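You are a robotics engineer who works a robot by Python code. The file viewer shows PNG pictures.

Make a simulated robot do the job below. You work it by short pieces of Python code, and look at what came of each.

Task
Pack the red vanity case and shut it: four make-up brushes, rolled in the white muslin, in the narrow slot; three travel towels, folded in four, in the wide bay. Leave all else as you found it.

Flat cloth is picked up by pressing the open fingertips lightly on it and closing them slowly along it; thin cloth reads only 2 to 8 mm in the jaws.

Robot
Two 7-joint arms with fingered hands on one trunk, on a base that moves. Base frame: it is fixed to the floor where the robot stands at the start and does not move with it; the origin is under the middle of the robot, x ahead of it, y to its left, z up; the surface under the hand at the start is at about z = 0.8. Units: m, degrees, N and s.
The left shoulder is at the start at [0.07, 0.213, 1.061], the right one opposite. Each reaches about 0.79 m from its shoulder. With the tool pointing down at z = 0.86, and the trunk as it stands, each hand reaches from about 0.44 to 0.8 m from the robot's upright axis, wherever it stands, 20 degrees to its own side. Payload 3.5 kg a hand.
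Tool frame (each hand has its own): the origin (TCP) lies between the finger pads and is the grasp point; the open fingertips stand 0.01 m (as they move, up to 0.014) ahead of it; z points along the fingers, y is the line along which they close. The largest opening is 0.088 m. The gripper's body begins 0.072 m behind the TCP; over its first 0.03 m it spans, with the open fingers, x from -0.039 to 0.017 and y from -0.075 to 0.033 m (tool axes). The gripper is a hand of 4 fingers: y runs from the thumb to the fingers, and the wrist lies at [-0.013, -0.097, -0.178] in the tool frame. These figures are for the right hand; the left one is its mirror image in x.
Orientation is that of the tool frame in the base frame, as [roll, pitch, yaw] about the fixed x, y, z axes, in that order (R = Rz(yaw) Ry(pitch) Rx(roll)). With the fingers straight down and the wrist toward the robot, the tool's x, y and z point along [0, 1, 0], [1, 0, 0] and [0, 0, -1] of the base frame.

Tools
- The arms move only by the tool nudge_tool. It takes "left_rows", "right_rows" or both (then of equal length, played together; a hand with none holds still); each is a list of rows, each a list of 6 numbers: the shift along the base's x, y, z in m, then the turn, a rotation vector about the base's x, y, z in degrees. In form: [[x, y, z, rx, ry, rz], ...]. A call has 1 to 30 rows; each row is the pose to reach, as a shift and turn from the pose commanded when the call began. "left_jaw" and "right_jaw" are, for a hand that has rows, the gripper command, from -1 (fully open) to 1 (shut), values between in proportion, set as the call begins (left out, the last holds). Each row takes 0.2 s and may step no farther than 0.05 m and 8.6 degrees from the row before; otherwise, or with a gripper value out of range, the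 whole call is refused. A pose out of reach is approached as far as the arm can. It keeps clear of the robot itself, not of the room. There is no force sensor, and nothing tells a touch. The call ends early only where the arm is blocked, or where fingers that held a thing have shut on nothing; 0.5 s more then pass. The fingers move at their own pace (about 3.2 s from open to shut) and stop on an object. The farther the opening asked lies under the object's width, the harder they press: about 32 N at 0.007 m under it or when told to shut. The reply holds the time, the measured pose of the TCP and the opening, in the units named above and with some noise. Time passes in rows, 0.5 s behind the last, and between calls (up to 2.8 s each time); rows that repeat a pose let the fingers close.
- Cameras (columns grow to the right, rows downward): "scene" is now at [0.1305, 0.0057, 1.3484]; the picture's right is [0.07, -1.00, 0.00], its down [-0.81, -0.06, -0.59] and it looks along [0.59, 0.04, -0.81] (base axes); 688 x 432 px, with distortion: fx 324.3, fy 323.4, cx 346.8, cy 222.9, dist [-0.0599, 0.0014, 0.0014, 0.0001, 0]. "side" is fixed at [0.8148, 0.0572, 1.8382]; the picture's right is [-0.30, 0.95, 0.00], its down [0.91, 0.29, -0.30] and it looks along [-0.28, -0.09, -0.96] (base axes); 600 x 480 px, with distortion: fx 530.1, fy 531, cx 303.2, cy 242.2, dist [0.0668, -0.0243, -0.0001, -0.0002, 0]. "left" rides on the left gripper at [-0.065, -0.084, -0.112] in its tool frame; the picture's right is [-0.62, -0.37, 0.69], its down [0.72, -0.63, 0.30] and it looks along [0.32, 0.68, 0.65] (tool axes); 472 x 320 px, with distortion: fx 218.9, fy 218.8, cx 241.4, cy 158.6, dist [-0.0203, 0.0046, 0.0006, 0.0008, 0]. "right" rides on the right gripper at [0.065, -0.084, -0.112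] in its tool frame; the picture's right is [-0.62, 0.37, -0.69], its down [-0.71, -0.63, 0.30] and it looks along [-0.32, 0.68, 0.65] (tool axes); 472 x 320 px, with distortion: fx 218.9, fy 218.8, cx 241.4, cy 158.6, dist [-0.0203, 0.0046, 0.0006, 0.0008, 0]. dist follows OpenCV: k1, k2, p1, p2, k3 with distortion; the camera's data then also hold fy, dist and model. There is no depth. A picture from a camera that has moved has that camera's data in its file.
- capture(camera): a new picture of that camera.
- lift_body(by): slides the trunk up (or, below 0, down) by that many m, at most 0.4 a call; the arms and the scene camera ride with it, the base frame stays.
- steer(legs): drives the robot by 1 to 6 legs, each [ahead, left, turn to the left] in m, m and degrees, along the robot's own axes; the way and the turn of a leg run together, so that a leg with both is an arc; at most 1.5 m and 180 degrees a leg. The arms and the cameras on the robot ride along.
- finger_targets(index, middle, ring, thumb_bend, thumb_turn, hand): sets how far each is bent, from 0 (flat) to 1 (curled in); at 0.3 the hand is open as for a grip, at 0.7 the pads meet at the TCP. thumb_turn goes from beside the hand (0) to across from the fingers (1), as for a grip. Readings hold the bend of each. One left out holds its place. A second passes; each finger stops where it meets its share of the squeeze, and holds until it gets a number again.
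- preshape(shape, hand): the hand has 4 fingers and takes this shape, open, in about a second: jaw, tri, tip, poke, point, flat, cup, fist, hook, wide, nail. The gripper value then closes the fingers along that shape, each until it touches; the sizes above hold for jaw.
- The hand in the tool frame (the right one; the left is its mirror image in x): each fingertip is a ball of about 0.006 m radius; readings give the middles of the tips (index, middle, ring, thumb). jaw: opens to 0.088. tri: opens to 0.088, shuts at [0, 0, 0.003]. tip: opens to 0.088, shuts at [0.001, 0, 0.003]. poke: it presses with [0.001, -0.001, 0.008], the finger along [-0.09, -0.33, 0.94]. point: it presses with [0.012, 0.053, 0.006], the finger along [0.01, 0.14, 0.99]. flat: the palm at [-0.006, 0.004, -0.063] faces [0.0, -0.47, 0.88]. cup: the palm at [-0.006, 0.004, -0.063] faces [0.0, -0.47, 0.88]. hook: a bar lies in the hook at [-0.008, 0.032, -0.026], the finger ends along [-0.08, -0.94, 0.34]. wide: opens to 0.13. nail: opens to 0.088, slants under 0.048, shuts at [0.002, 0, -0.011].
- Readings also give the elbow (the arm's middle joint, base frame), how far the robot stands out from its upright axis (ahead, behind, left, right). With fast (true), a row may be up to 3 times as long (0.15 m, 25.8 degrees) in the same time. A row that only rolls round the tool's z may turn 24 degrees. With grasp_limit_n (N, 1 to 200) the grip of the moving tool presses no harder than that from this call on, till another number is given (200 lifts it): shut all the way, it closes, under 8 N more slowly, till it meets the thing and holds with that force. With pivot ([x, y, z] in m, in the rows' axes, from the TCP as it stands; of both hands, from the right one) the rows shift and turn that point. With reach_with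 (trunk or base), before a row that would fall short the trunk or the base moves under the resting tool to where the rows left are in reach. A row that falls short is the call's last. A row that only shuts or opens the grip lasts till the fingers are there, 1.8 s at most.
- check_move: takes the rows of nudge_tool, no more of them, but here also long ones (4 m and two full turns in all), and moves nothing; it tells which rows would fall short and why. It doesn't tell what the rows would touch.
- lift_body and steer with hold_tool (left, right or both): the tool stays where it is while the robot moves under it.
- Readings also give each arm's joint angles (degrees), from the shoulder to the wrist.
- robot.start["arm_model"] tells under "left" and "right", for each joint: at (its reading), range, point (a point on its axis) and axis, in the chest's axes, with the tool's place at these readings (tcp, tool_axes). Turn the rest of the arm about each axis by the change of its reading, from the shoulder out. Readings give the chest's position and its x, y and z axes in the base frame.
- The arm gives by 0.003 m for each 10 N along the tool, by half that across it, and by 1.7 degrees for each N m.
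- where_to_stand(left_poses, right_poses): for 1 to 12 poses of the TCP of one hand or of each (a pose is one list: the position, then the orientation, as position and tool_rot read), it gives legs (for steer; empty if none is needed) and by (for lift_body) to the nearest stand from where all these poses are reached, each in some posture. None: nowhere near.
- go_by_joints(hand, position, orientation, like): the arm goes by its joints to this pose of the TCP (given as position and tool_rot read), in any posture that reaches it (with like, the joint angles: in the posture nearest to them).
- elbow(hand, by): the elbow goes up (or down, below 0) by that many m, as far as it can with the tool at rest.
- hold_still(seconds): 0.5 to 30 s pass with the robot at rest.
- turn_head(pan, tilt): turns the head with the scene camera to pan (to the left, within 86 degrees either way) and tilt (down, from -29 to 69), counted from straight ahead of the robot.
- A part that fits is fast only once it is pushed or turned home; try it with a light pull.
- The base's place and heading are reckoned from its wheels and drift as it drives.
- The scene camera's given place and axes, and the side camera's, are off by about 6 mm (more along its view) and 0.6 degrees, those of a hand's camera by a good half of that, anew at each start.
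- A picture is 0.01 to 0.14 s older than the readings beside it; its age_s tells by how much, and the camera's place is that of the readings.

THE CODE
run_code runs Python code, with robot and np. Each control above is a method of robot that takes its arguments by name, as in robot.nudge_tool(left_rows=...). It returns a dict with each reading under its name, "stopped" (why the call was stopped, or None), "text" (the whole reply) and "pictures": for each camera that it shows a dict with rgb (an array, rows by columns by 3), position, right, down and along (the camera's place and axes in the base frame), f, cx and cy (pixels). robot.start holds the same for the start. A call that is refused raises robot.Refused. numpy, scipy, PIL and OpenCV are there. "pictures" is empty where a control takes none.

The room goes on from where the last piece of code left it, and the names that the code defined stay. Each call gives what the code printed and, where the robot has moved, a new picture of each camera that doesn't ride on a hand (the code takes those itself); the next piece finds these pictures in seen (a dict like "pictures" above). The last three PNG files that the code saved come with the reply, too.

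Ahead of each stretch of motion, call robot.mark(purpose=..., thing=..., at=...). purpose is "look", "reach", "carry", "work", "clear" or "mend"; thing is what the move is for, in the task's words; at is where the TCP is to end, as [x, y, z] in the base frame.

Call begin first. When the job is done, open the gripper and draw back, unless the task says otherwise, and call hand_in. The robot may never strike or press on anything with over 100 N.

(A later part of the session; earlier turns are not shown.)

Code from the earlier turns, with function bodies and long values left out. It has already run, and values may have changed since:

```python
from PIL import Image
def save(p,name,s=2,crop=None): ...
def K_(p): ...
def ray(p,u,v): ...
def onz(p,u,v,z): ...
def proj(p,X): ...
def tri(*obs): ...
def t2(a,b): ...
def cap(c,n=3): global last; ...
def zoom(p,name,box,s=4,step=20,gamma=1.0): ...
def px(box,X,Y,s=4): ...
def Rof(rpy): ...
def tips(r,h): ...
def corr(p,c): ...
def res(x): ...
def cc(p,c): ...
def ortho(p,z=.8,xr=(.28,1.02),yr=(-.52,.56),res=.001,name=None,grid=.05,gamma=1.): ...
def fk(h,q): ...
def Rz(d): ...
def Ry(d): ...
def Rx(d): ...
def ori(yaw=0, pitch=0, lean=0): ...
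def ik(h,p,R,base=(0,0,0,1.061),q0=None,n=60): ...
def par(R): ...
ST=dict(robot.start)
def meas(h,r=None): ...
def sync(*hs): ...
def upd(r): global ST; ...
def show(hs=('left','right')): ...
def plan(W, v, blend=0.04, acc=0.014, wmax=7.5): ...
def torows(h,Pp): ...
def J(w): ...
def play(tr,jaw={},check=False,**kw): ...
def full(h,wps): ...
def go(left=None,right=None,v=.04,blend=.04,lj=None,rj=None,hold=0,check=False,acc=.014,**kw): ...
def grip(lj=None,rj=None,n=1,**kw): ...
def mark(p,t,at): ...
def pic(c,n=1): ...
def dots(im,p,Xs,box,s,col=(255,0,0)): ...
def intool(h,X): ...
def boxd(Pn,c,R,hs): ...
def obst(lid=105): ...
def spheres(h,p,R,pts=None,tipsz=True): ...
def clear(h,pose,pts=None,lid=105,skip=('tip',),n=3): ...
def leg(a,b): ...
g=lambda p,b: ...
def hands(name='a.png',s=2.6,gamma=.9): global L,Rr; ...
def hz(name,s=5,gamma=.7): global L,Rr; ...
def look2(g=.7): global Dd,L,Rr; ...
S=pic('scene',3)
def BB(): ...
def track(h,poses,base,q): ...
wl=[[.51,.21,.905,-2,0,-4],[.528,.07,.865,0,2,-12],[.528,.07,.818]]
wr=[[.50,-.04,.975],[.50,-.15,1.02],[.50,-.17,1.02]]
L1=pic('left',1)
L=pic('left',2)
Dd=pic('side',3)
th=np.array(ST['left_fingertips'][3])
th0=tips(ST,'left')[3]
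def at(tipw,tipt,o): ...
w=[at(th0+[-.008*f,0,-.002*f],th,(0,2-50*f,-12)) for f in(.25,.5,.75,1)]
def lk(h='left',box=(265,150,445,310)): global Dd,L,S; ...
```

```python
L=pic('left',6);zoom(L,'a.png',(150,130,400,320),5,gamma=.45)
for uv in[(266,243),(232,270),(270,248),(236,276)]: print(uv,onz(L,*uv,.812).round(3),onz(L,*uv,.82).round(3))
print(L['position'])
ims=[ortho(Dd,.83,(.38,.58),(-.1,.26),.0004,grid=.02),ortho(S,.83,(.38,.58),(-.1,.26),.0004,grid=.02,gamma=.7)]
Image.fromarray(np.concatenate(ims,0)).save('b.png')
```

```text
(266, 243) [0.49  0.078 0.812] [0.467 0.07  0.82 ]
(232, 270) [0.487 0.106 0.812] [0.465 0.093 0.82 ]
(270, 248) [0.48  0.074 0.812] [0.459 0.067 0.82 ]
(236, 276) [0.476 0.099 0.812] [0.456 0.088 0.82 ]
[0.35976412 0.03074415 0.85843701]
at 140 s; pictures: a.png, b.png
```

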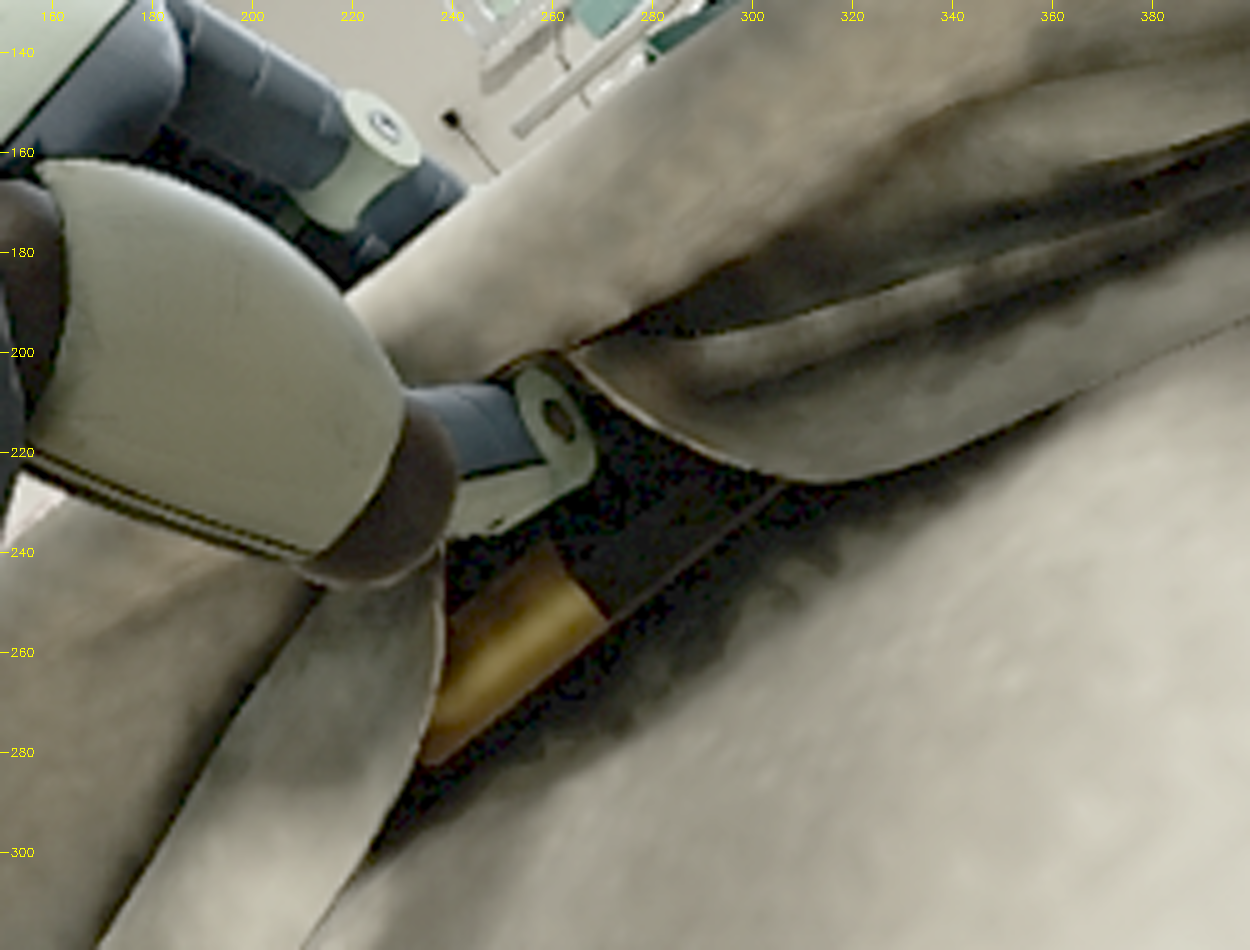

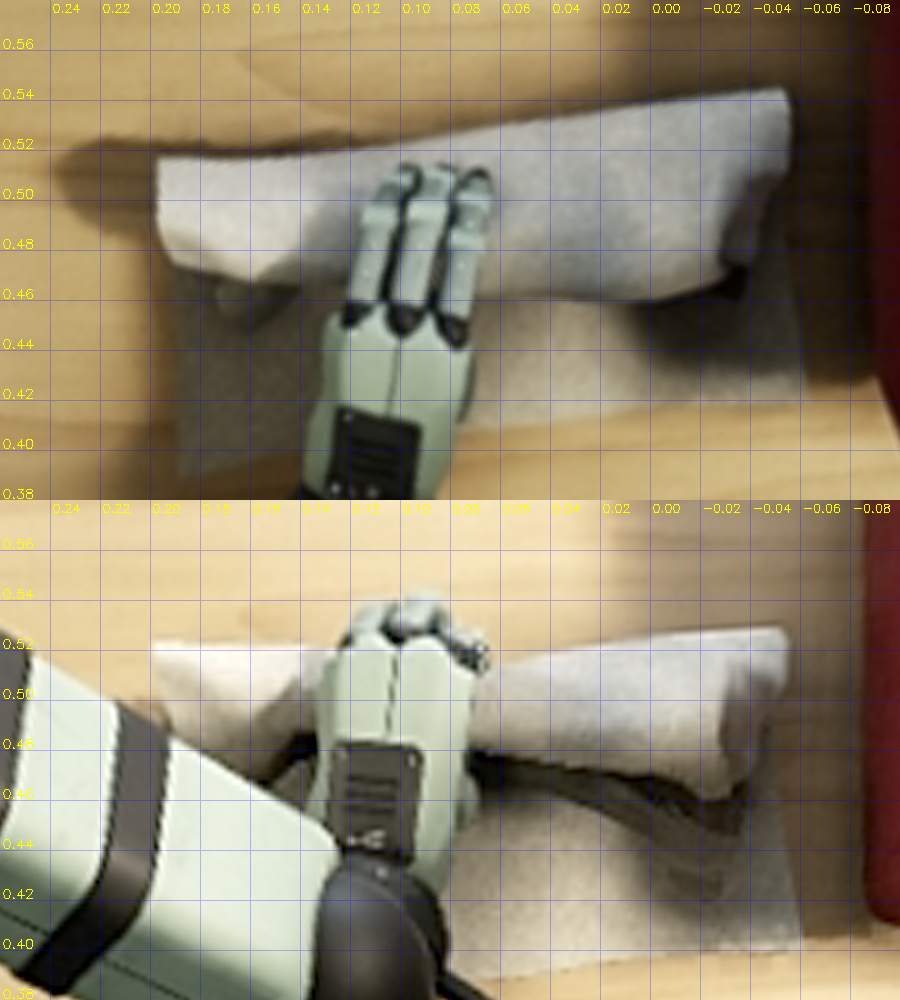

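```python
mark('mend','white muslin',[.515,.165,.836])
w=[[.515,.085,.836,0,-22,-12],[.515,.168,.836,0,-8,-12]]
go(left=w,check=True)
r=go(left=w,v=[.03,.015],blend=.02);show(['left'])
lk(box=(300,160,480,320))
```

```text
9 rows; every row is in reach
left fingertips at the last pose, as now bent (base frame): [[0.517, 0.163, 0.834], [0.516, 0.176, 0.831], [0.517, 0.19, 0.831], [0.5, 0.168, 0.832]]
left at [0.5152 0.1685 0.8362] [ -0.   -7.9 -11.9] err [0.2 0.5 0.2] w 0.0018 q [115.5, 15.6, 28.4, 119.5, 17.7, 44.9, -3.6]
t 143.2 base [0.0255, 0.0687, 0.7] chest [0.027, 0.0709, 1.1503] stopped None
at 144 s; pictures: scene, side, a.png, b.png
```

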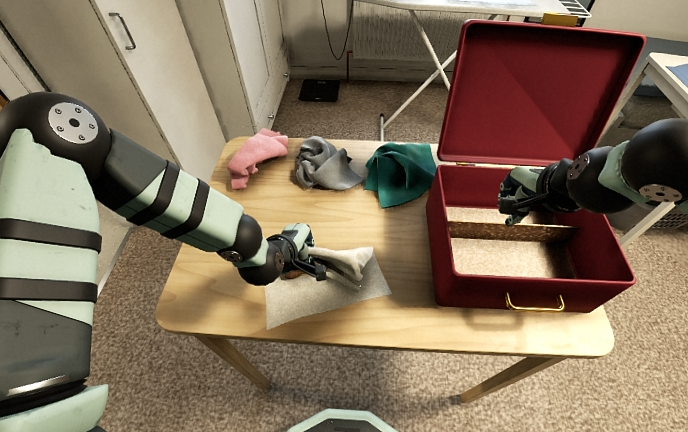

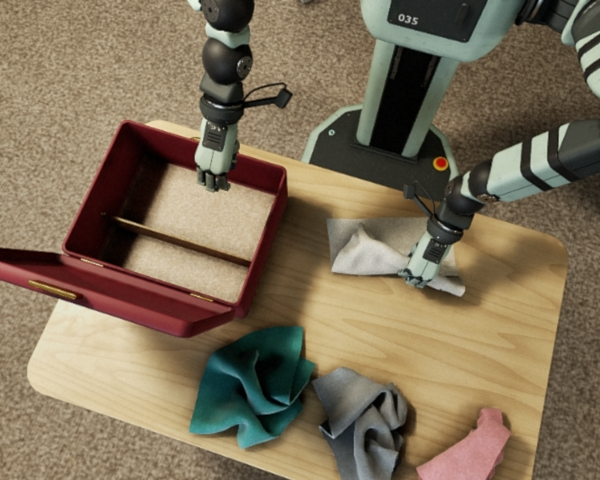

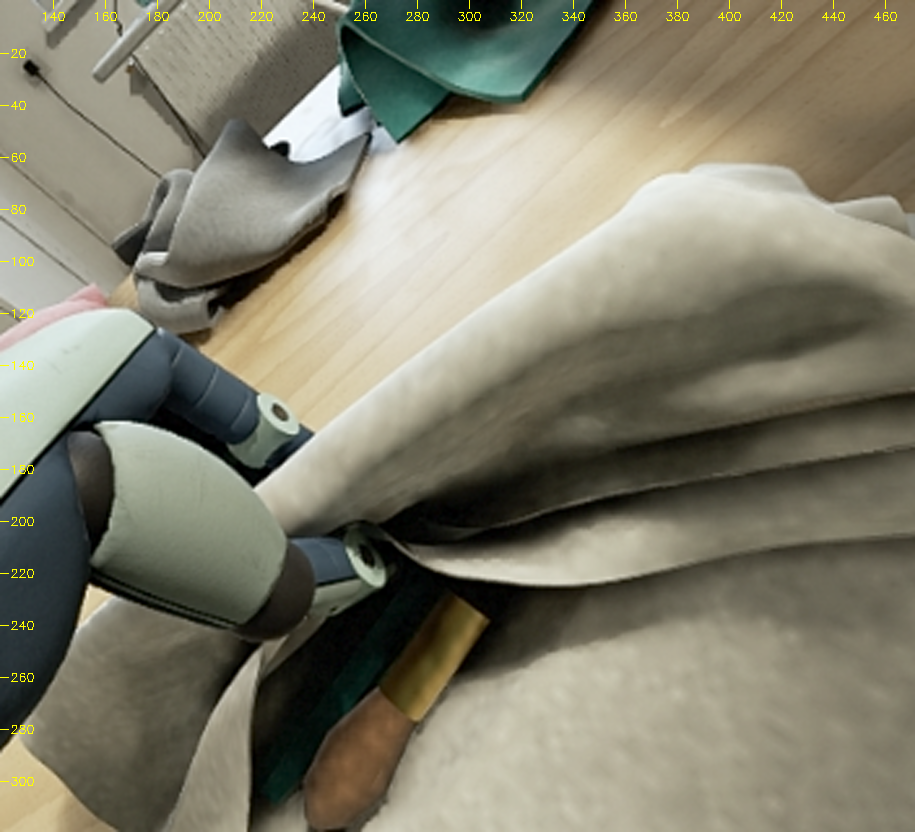

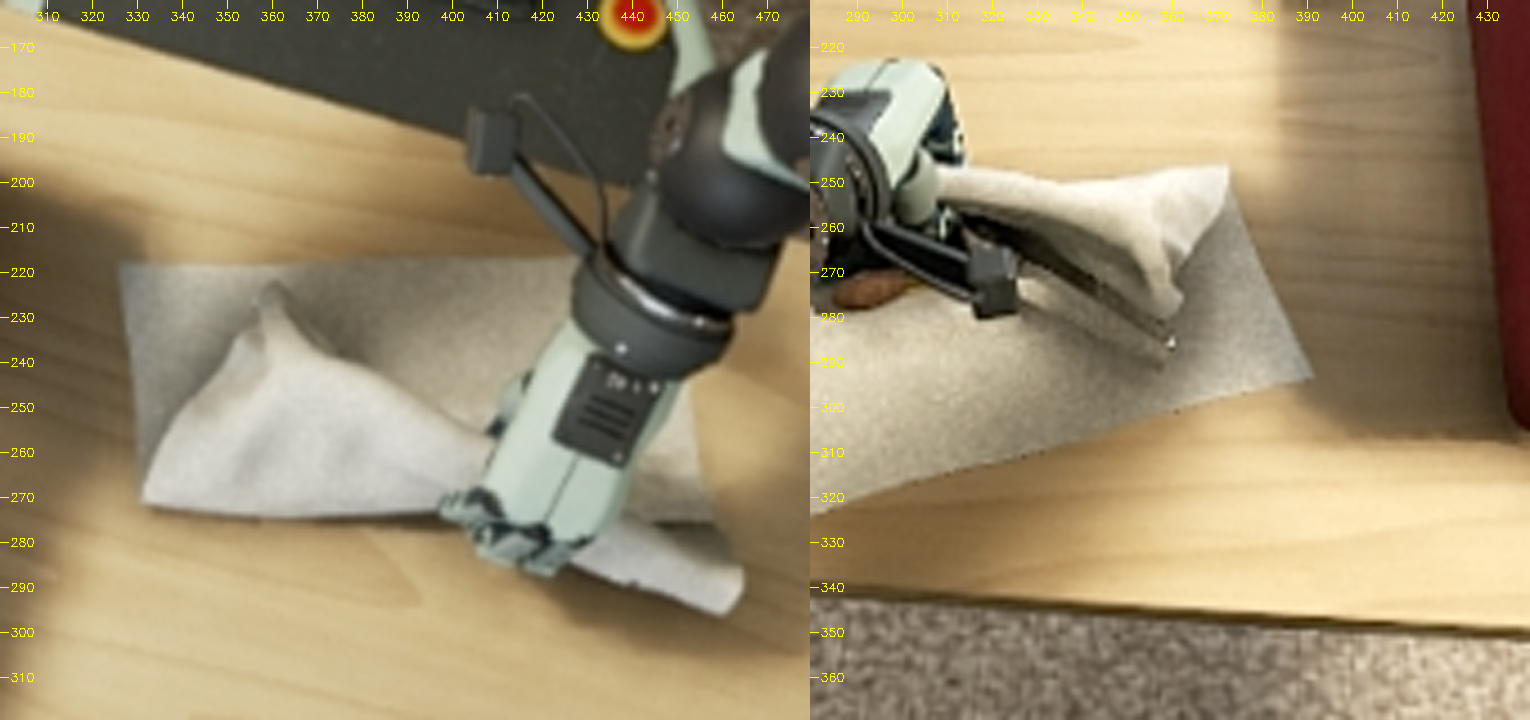

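```python
show()
Dd=pic('side',3);S=pic('scene',3)
ims=[ortho(Dd,.81,(.32,.62),(-.08,.36),.0005,grid=.02),ortho(S,.81,(.32,.62),(-.08,.36),.0005,grid=.02,gamma=.8)]
Image.fromarray(np.concatenate(ims,0)).save('a.png')
L=pic('left',3);zoom(L,'b.png',(0,0,472,320),2.8,gamma=.7);Rr=pic('right',2);zoom(Rr,'c.png',(0,0,472,320),2,gamma=.8);
```

```text
left at [0.5152 0.1685 0.8362] [ -0.   -7.9 -11.9] err [0.2 0.5 0.2] w 0.0018 q [115.5, 15.6, 28.4, 119.5, 17.7, 44.9, -3.6]
right at [ 0.4994 -0.1701  1.0205] [ 0.2  0.  -0. ] err [-0.6 -0.1  0.5] w 0.0224 q [142.6, 53.3, 50.2, 125.9, 62.5, 8.0, -22.3]
t 143.2 base [0.0255, 0.0687, 0.7] chest [0.027, 0.0709, 1.1503] stopped None
at 144 s; pictures: a.png, b.png, c.png
```

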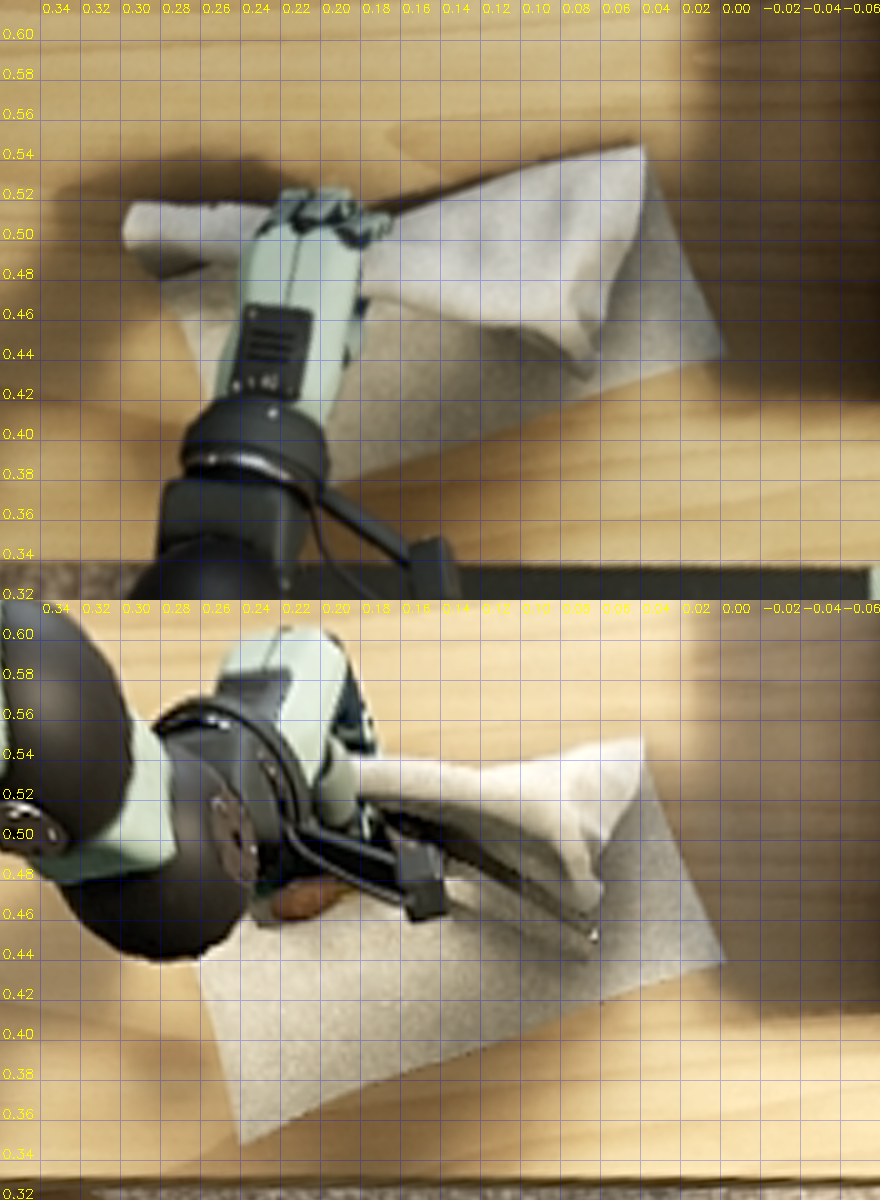

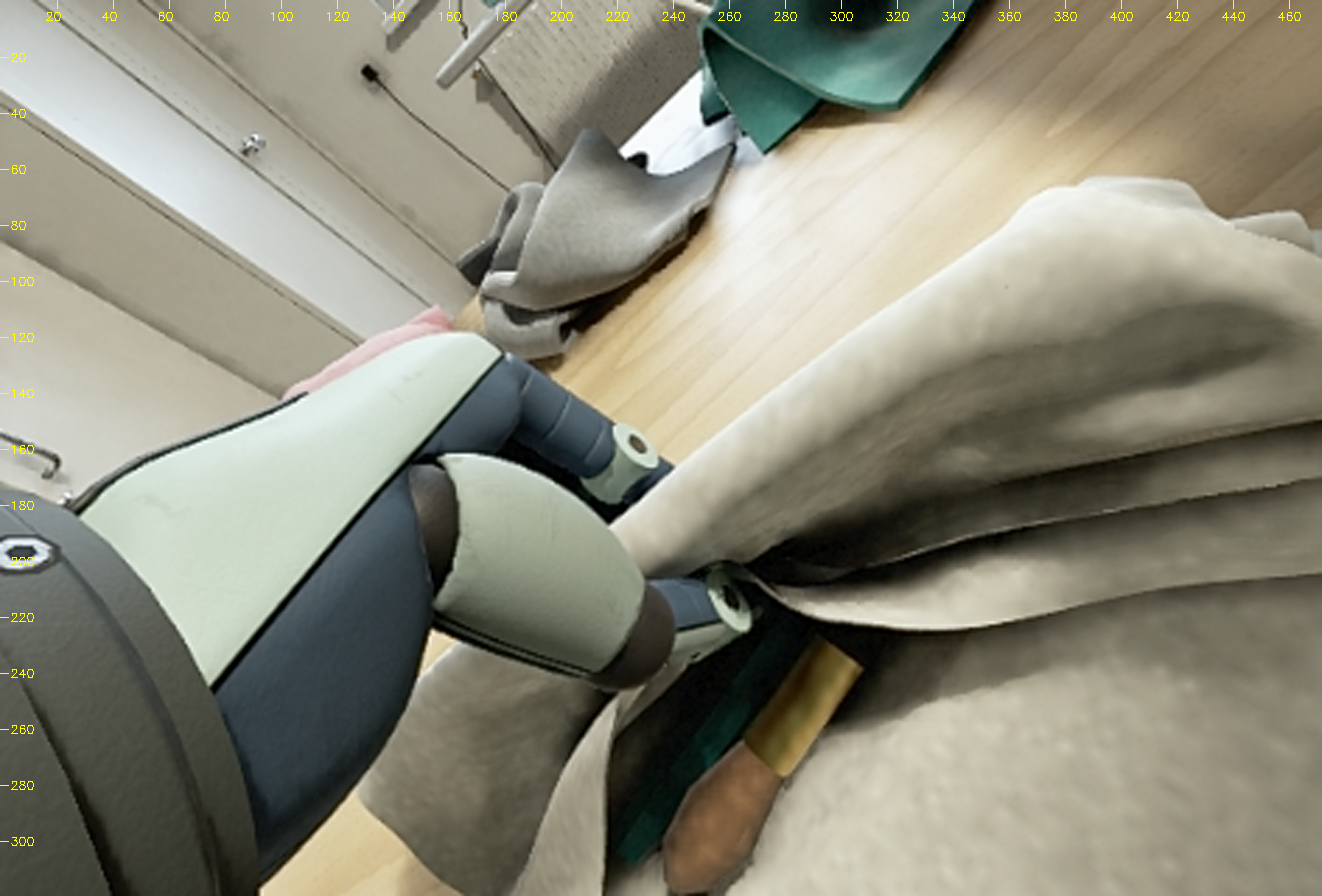

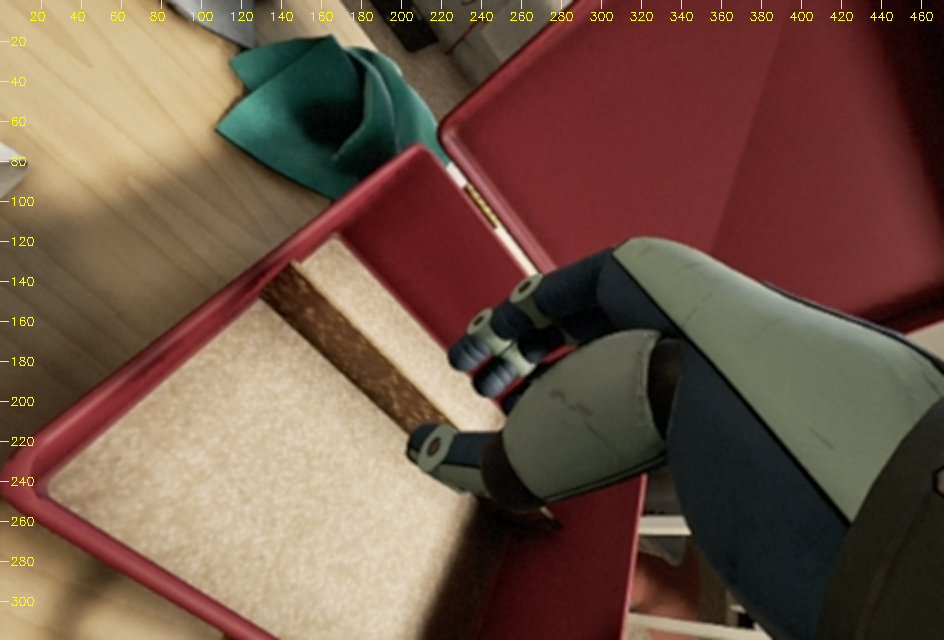

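```python
r=go(left=[[.516,.154,.831,18,-4,-10]],v=.015)
r=grip(lj=J(.055),n=1,grasp_limit_n=6)
r=go(left=[[.516,.156,.875],[.49,.31,.90,0,0,0]],v=[.015,.035],blend=.025);show(['left'])
Dd=pic('side',3);S=pic('scene',3)
ims=[ortho(Dd,.81,(.32,.62),(-.08,.36),.0005,grid=.02),ortho(S,.81,(.32,.62),(-.08,.36),.0005,grid=.02,gamma=.8)]
Image.fromarray(np.concatenate(ims,0)).save('a.png')
L=pic('left',3);zoom(L,'b.png',(200,0,472,260),4,gamma=.8);
```

```text
left at [0.4895 0.3104 0.8999] [-0.  -0.1 -0. ] err [-0.5  0.4 -0.1] w 0.0564 q [135.0, 40.3, 24.6, 127.9, 33.1, 26.7, -21.2]
t 149.3 base [0.0255, 0.0687, 0.7] chest [0.0266, 0.0716, 1.1506] stopped None
at 149 s; pictures: scene, side, a.png, b.png
```

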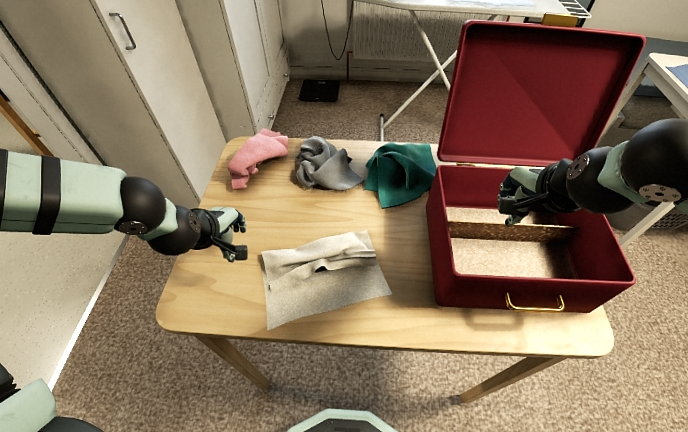

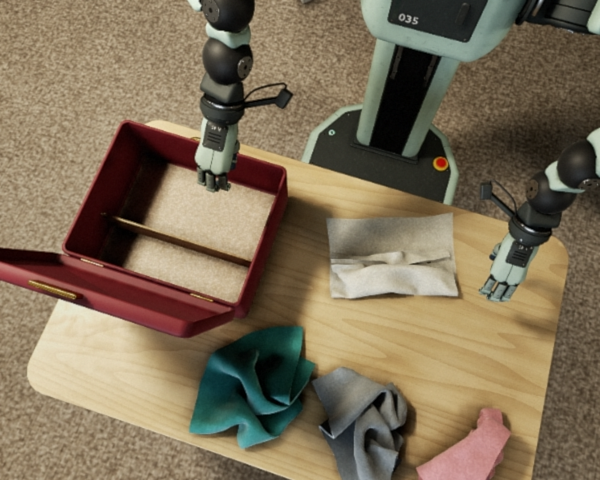

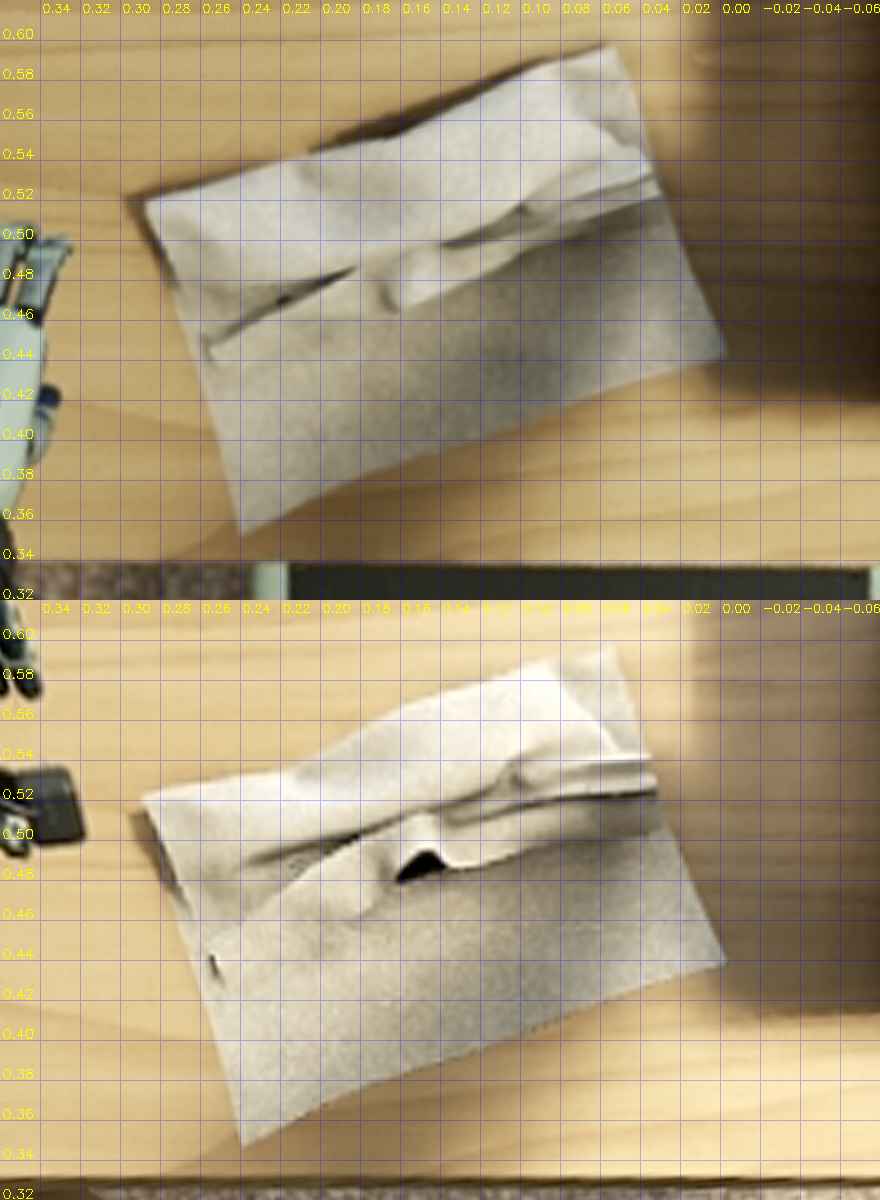

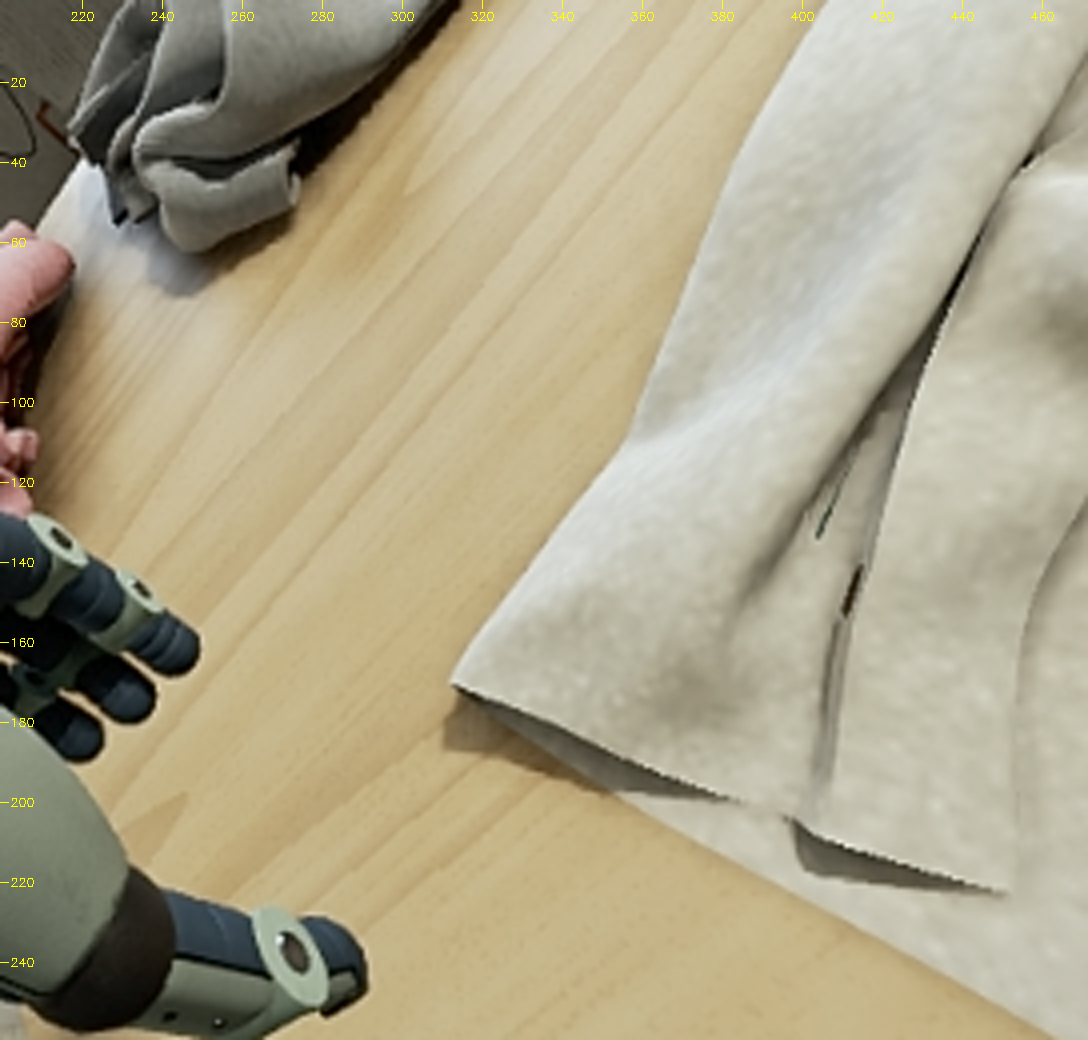

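```python
mark('mend','white muslin',[.53,.05,.825])
r=upd(robot.preshape(shape='tip',hand='right'))
w=[[.52,-.02,1.0,10,0,0],[.525,.03,.865,18,0,0]]
r=go(right=w,v=[.045,.035],rj=J(.03),blend=.05);show(['right'])
Rr=pic('right',4);zoom(Rr,'a.png',(0,0,300,290),4,gamma=.75)
Dd=pic('side',4);S=pic('scene',4);L=pic('left',3);zoom(L,'b.png',(340,0,472,120),7,step=10,gamma=.8);zoom(S,'c.png',(250,215,400,335),8,step=10);
```

```text
right at [0.5242 0.0301 0.8653] [18.   0.  -0.3] err [-0.8  0.1  0.3] w 0.0304 q [111.0, 17.8, 52.2, 110.5, 42.1, 26.6, -21.0]
t 153.4 base [0.0255, 0.0687, 0.7] chest [0.0272, 0.0726, 1.1511] stopped None
at 153 s; pictures: scene, side, a.png, b.png, c.png
```

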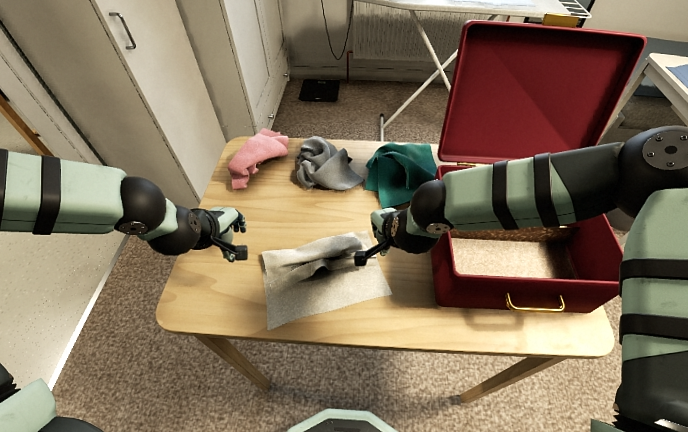

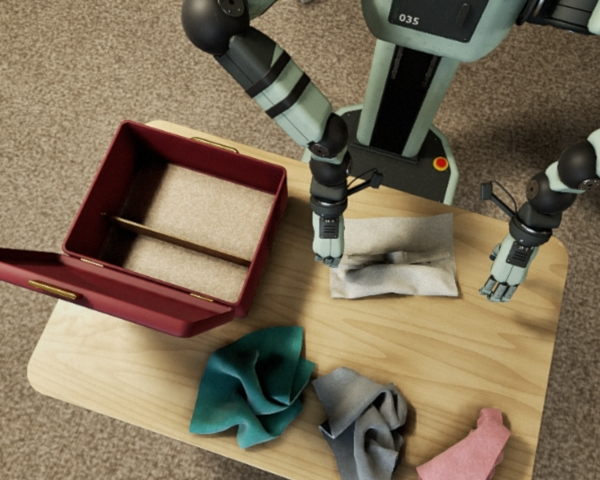

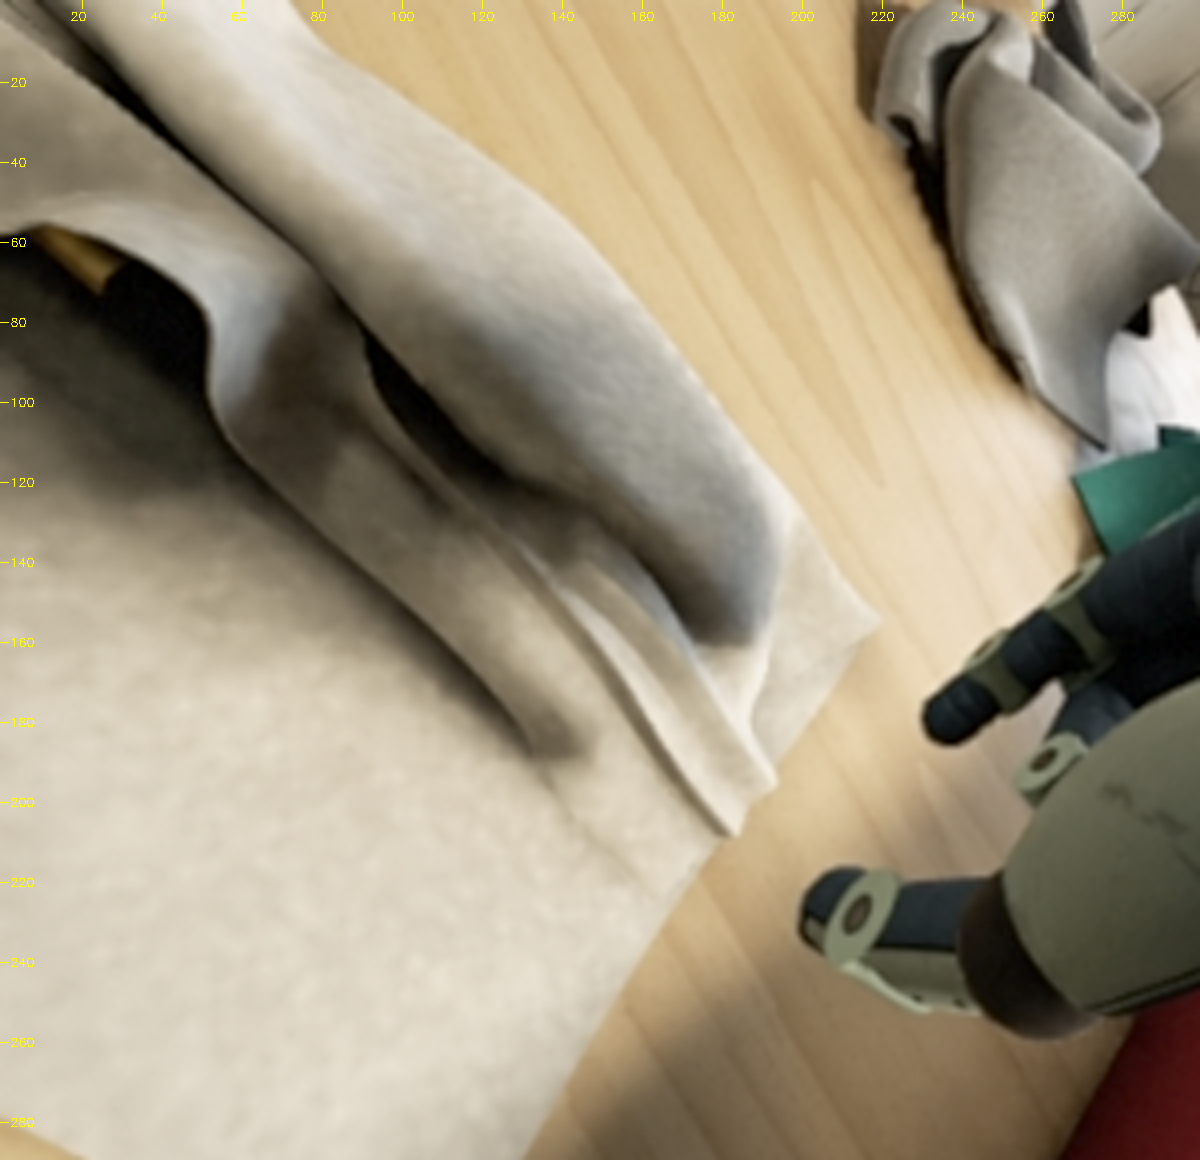

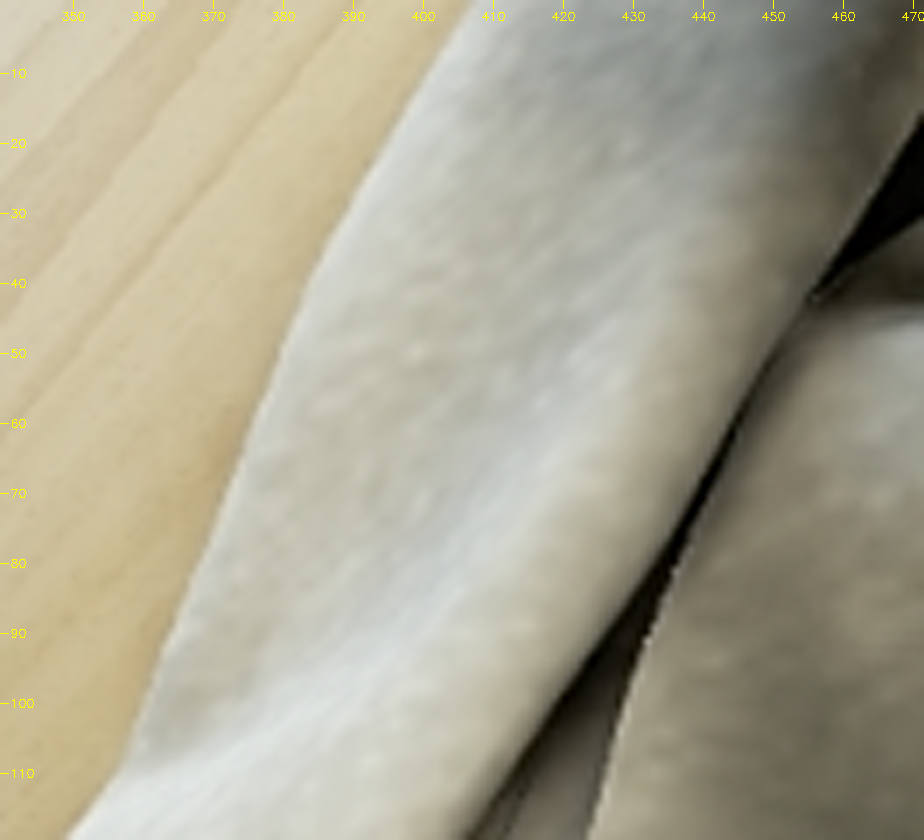

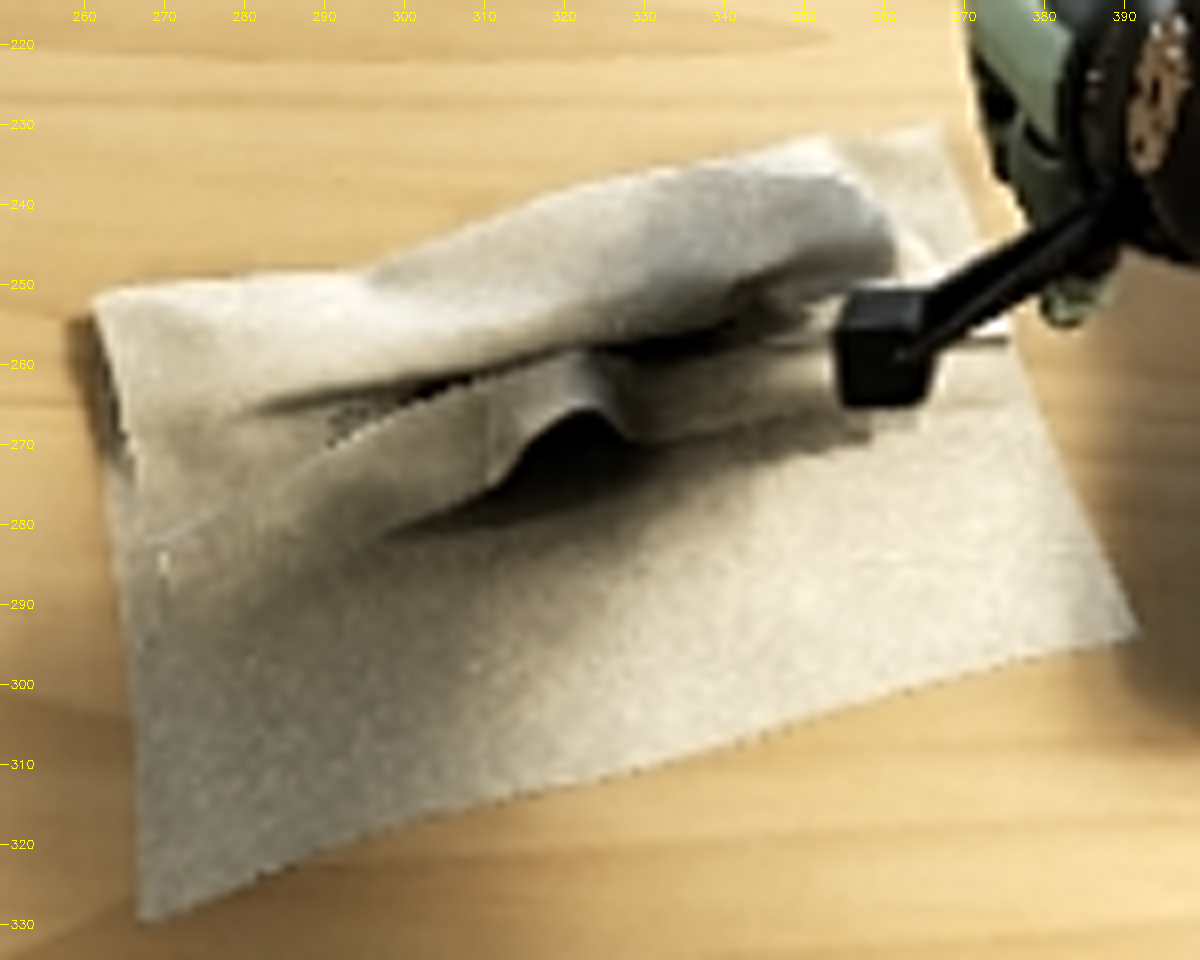

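```python
hd=18;u=np.array([np.cos(np.radians(hd)),np.sin(np.radians(hd)),0]);v_=np.array([-u[1],u[0],0])
o0=np.array([.397,.121,0])-.009*v_
thw=o0+.058*u+[0,0,.809]
def pushpose(wd,dz=0):
    d=wd+.012;tz=np.interp(wd,[0,.06,.088],[.003,.003,.001]);pt=-np.degrees(np.arcsin((.0045+.003-tz)/d))
    return np.array(at(thw+[0,0,dz],np.array([0,-d/2,tz]),(hd,pt,0)))
p0=pushpose(.008);print(p0,pushpose(.088))
mark('work','brushes in the white muslin',pushpose(.088))
wl=[list(pushpose(.008,.07)),list(p0)];wr=[[.50,-.03,.97,10,0,0],[.48,-.12,1.0,20,0,0]]
go(left=wl+[list(pushpose(.03)),list(pushpose(.088))],check=True)
r=go(right=[[.515,-.0,.93,15,0,0],[.48,-.13,1.01,30,0,0]],left=[[.47,.25,.90,8,-6,0],list(pushpose(.008,.05))],v=.035,lj=J(.008),grasp_limit_n=15)
r=go(left=[list(p0)],v=.015);show(['left']);print(tips(ST,'left').round(4))
L=pic('left',2);zoom(L,'a.png',(120,0,472,320),2.6,gamma=.75);
```

```text
[  0.46356717   0.13316582   0.81417308  18.         -13.00287816
   0.        ] [ 0.50233288  0.14576157  0.81324789 18.         -3.72685314  0.        ]
10 rows; every row is in reach
left fingertips at the last pose, as now bent (base frame): [[0.535, 0.151, 0.812], [0.531, 0.166, 0.812], [0.527, 0.178, 0.815], [0.469, 0.135, 0.808]]
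left at [0.4635 0.1335 0.814 ] [ 18.1 -13.   -0.1] err [-0.1  0.3 -0.2] w 0.0081 q [107.6, -22.0, 38.0, 113.9, 75.1, 31.0, 67.6]
t 157.5 base [0.0255, 0.0687, 0.7] chest [0.0271, 0.0701, 1.1519] stopped None
[[0.4751 0.1316 0.8133]
 [0.4696 0.1467 0.8135]
 [0.4666 0.1592 0.8164]
 [0.4535 0.1312 0.8097]]
at 158 s; pictures: scene, side, a.png
```

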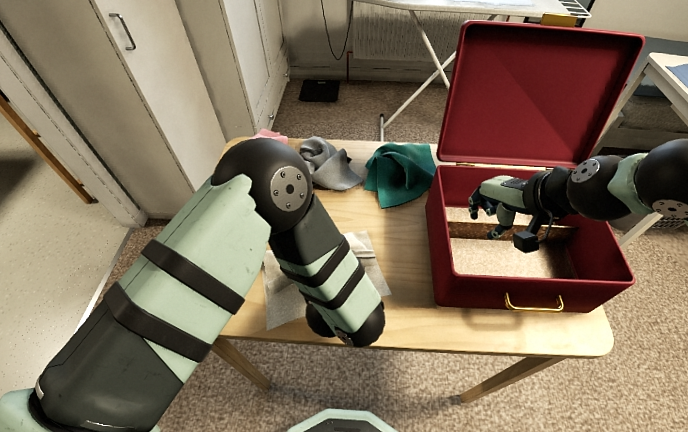

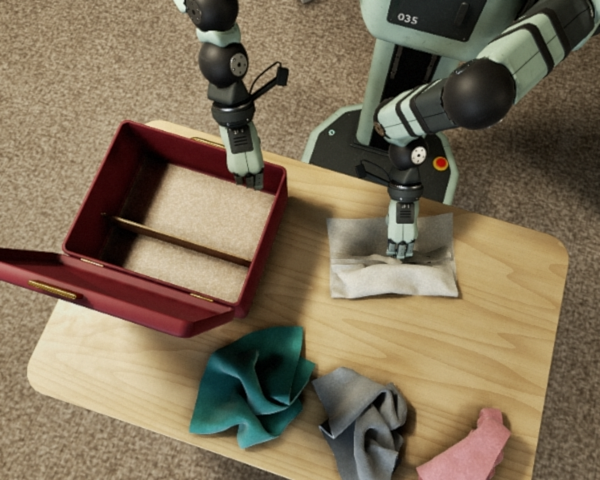

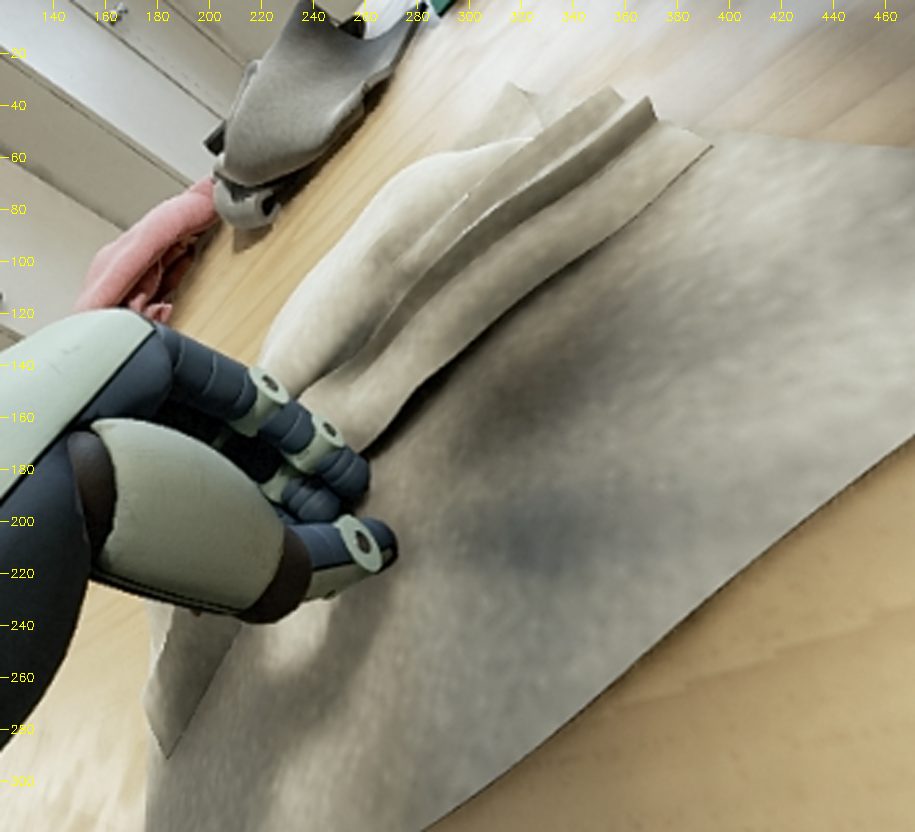

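```python
r=go(left=[list(pushpose(.008,-.0025))],v=.004);show(['left'])
def stroke(w0,w1,dz):
    n=int(np.ceil((w1-w0)/.0055));T=np.array([pushpose(w0+(w1-w0)*(i+1)/n,dz) for i in range(n)])
    return play({'left':T},{'left':J(w1)})
r=stroke(.008,.052,-.0025);show(['left']);print(tips(ST,'left').round(4))
lk(box=(310,180,490,340))
```

```text
left at [0.4629 0.1333 0.8134] [ 18.  -13.1  -0.1] err [-0.7  0.1  1.7] w 0.0083 q [107.4, -22.1, 37.8, 113.7, 75.1, 31.1, 67.6]
t 158.0 base [0.0255, 0.0687, 0.7] chest [0.026, 0.0699, 1.1518] stopped None
left at [0.4851 0.1409 0.812 ] [17.8 -3.8 -0.1] err [-0.   0.7  0.3] w 0.0265 q [111.0, -10.8, 38.7, 110.9, 60.7, 27.2, 47.0]
t 160.1 base [0.0255, 0.0687, 0.7] chest [0.027, 0.0703, 1.1518] stopped None
[[0.5013 0.1403 0.8098]
 [0.5021 0.1559 0.8103]
 [0.4917 0.1673 0.8129]
 [0.4697 0.1356 0.81  ]]
at 160 s; pictures: scene, side, a.png, b.png
```

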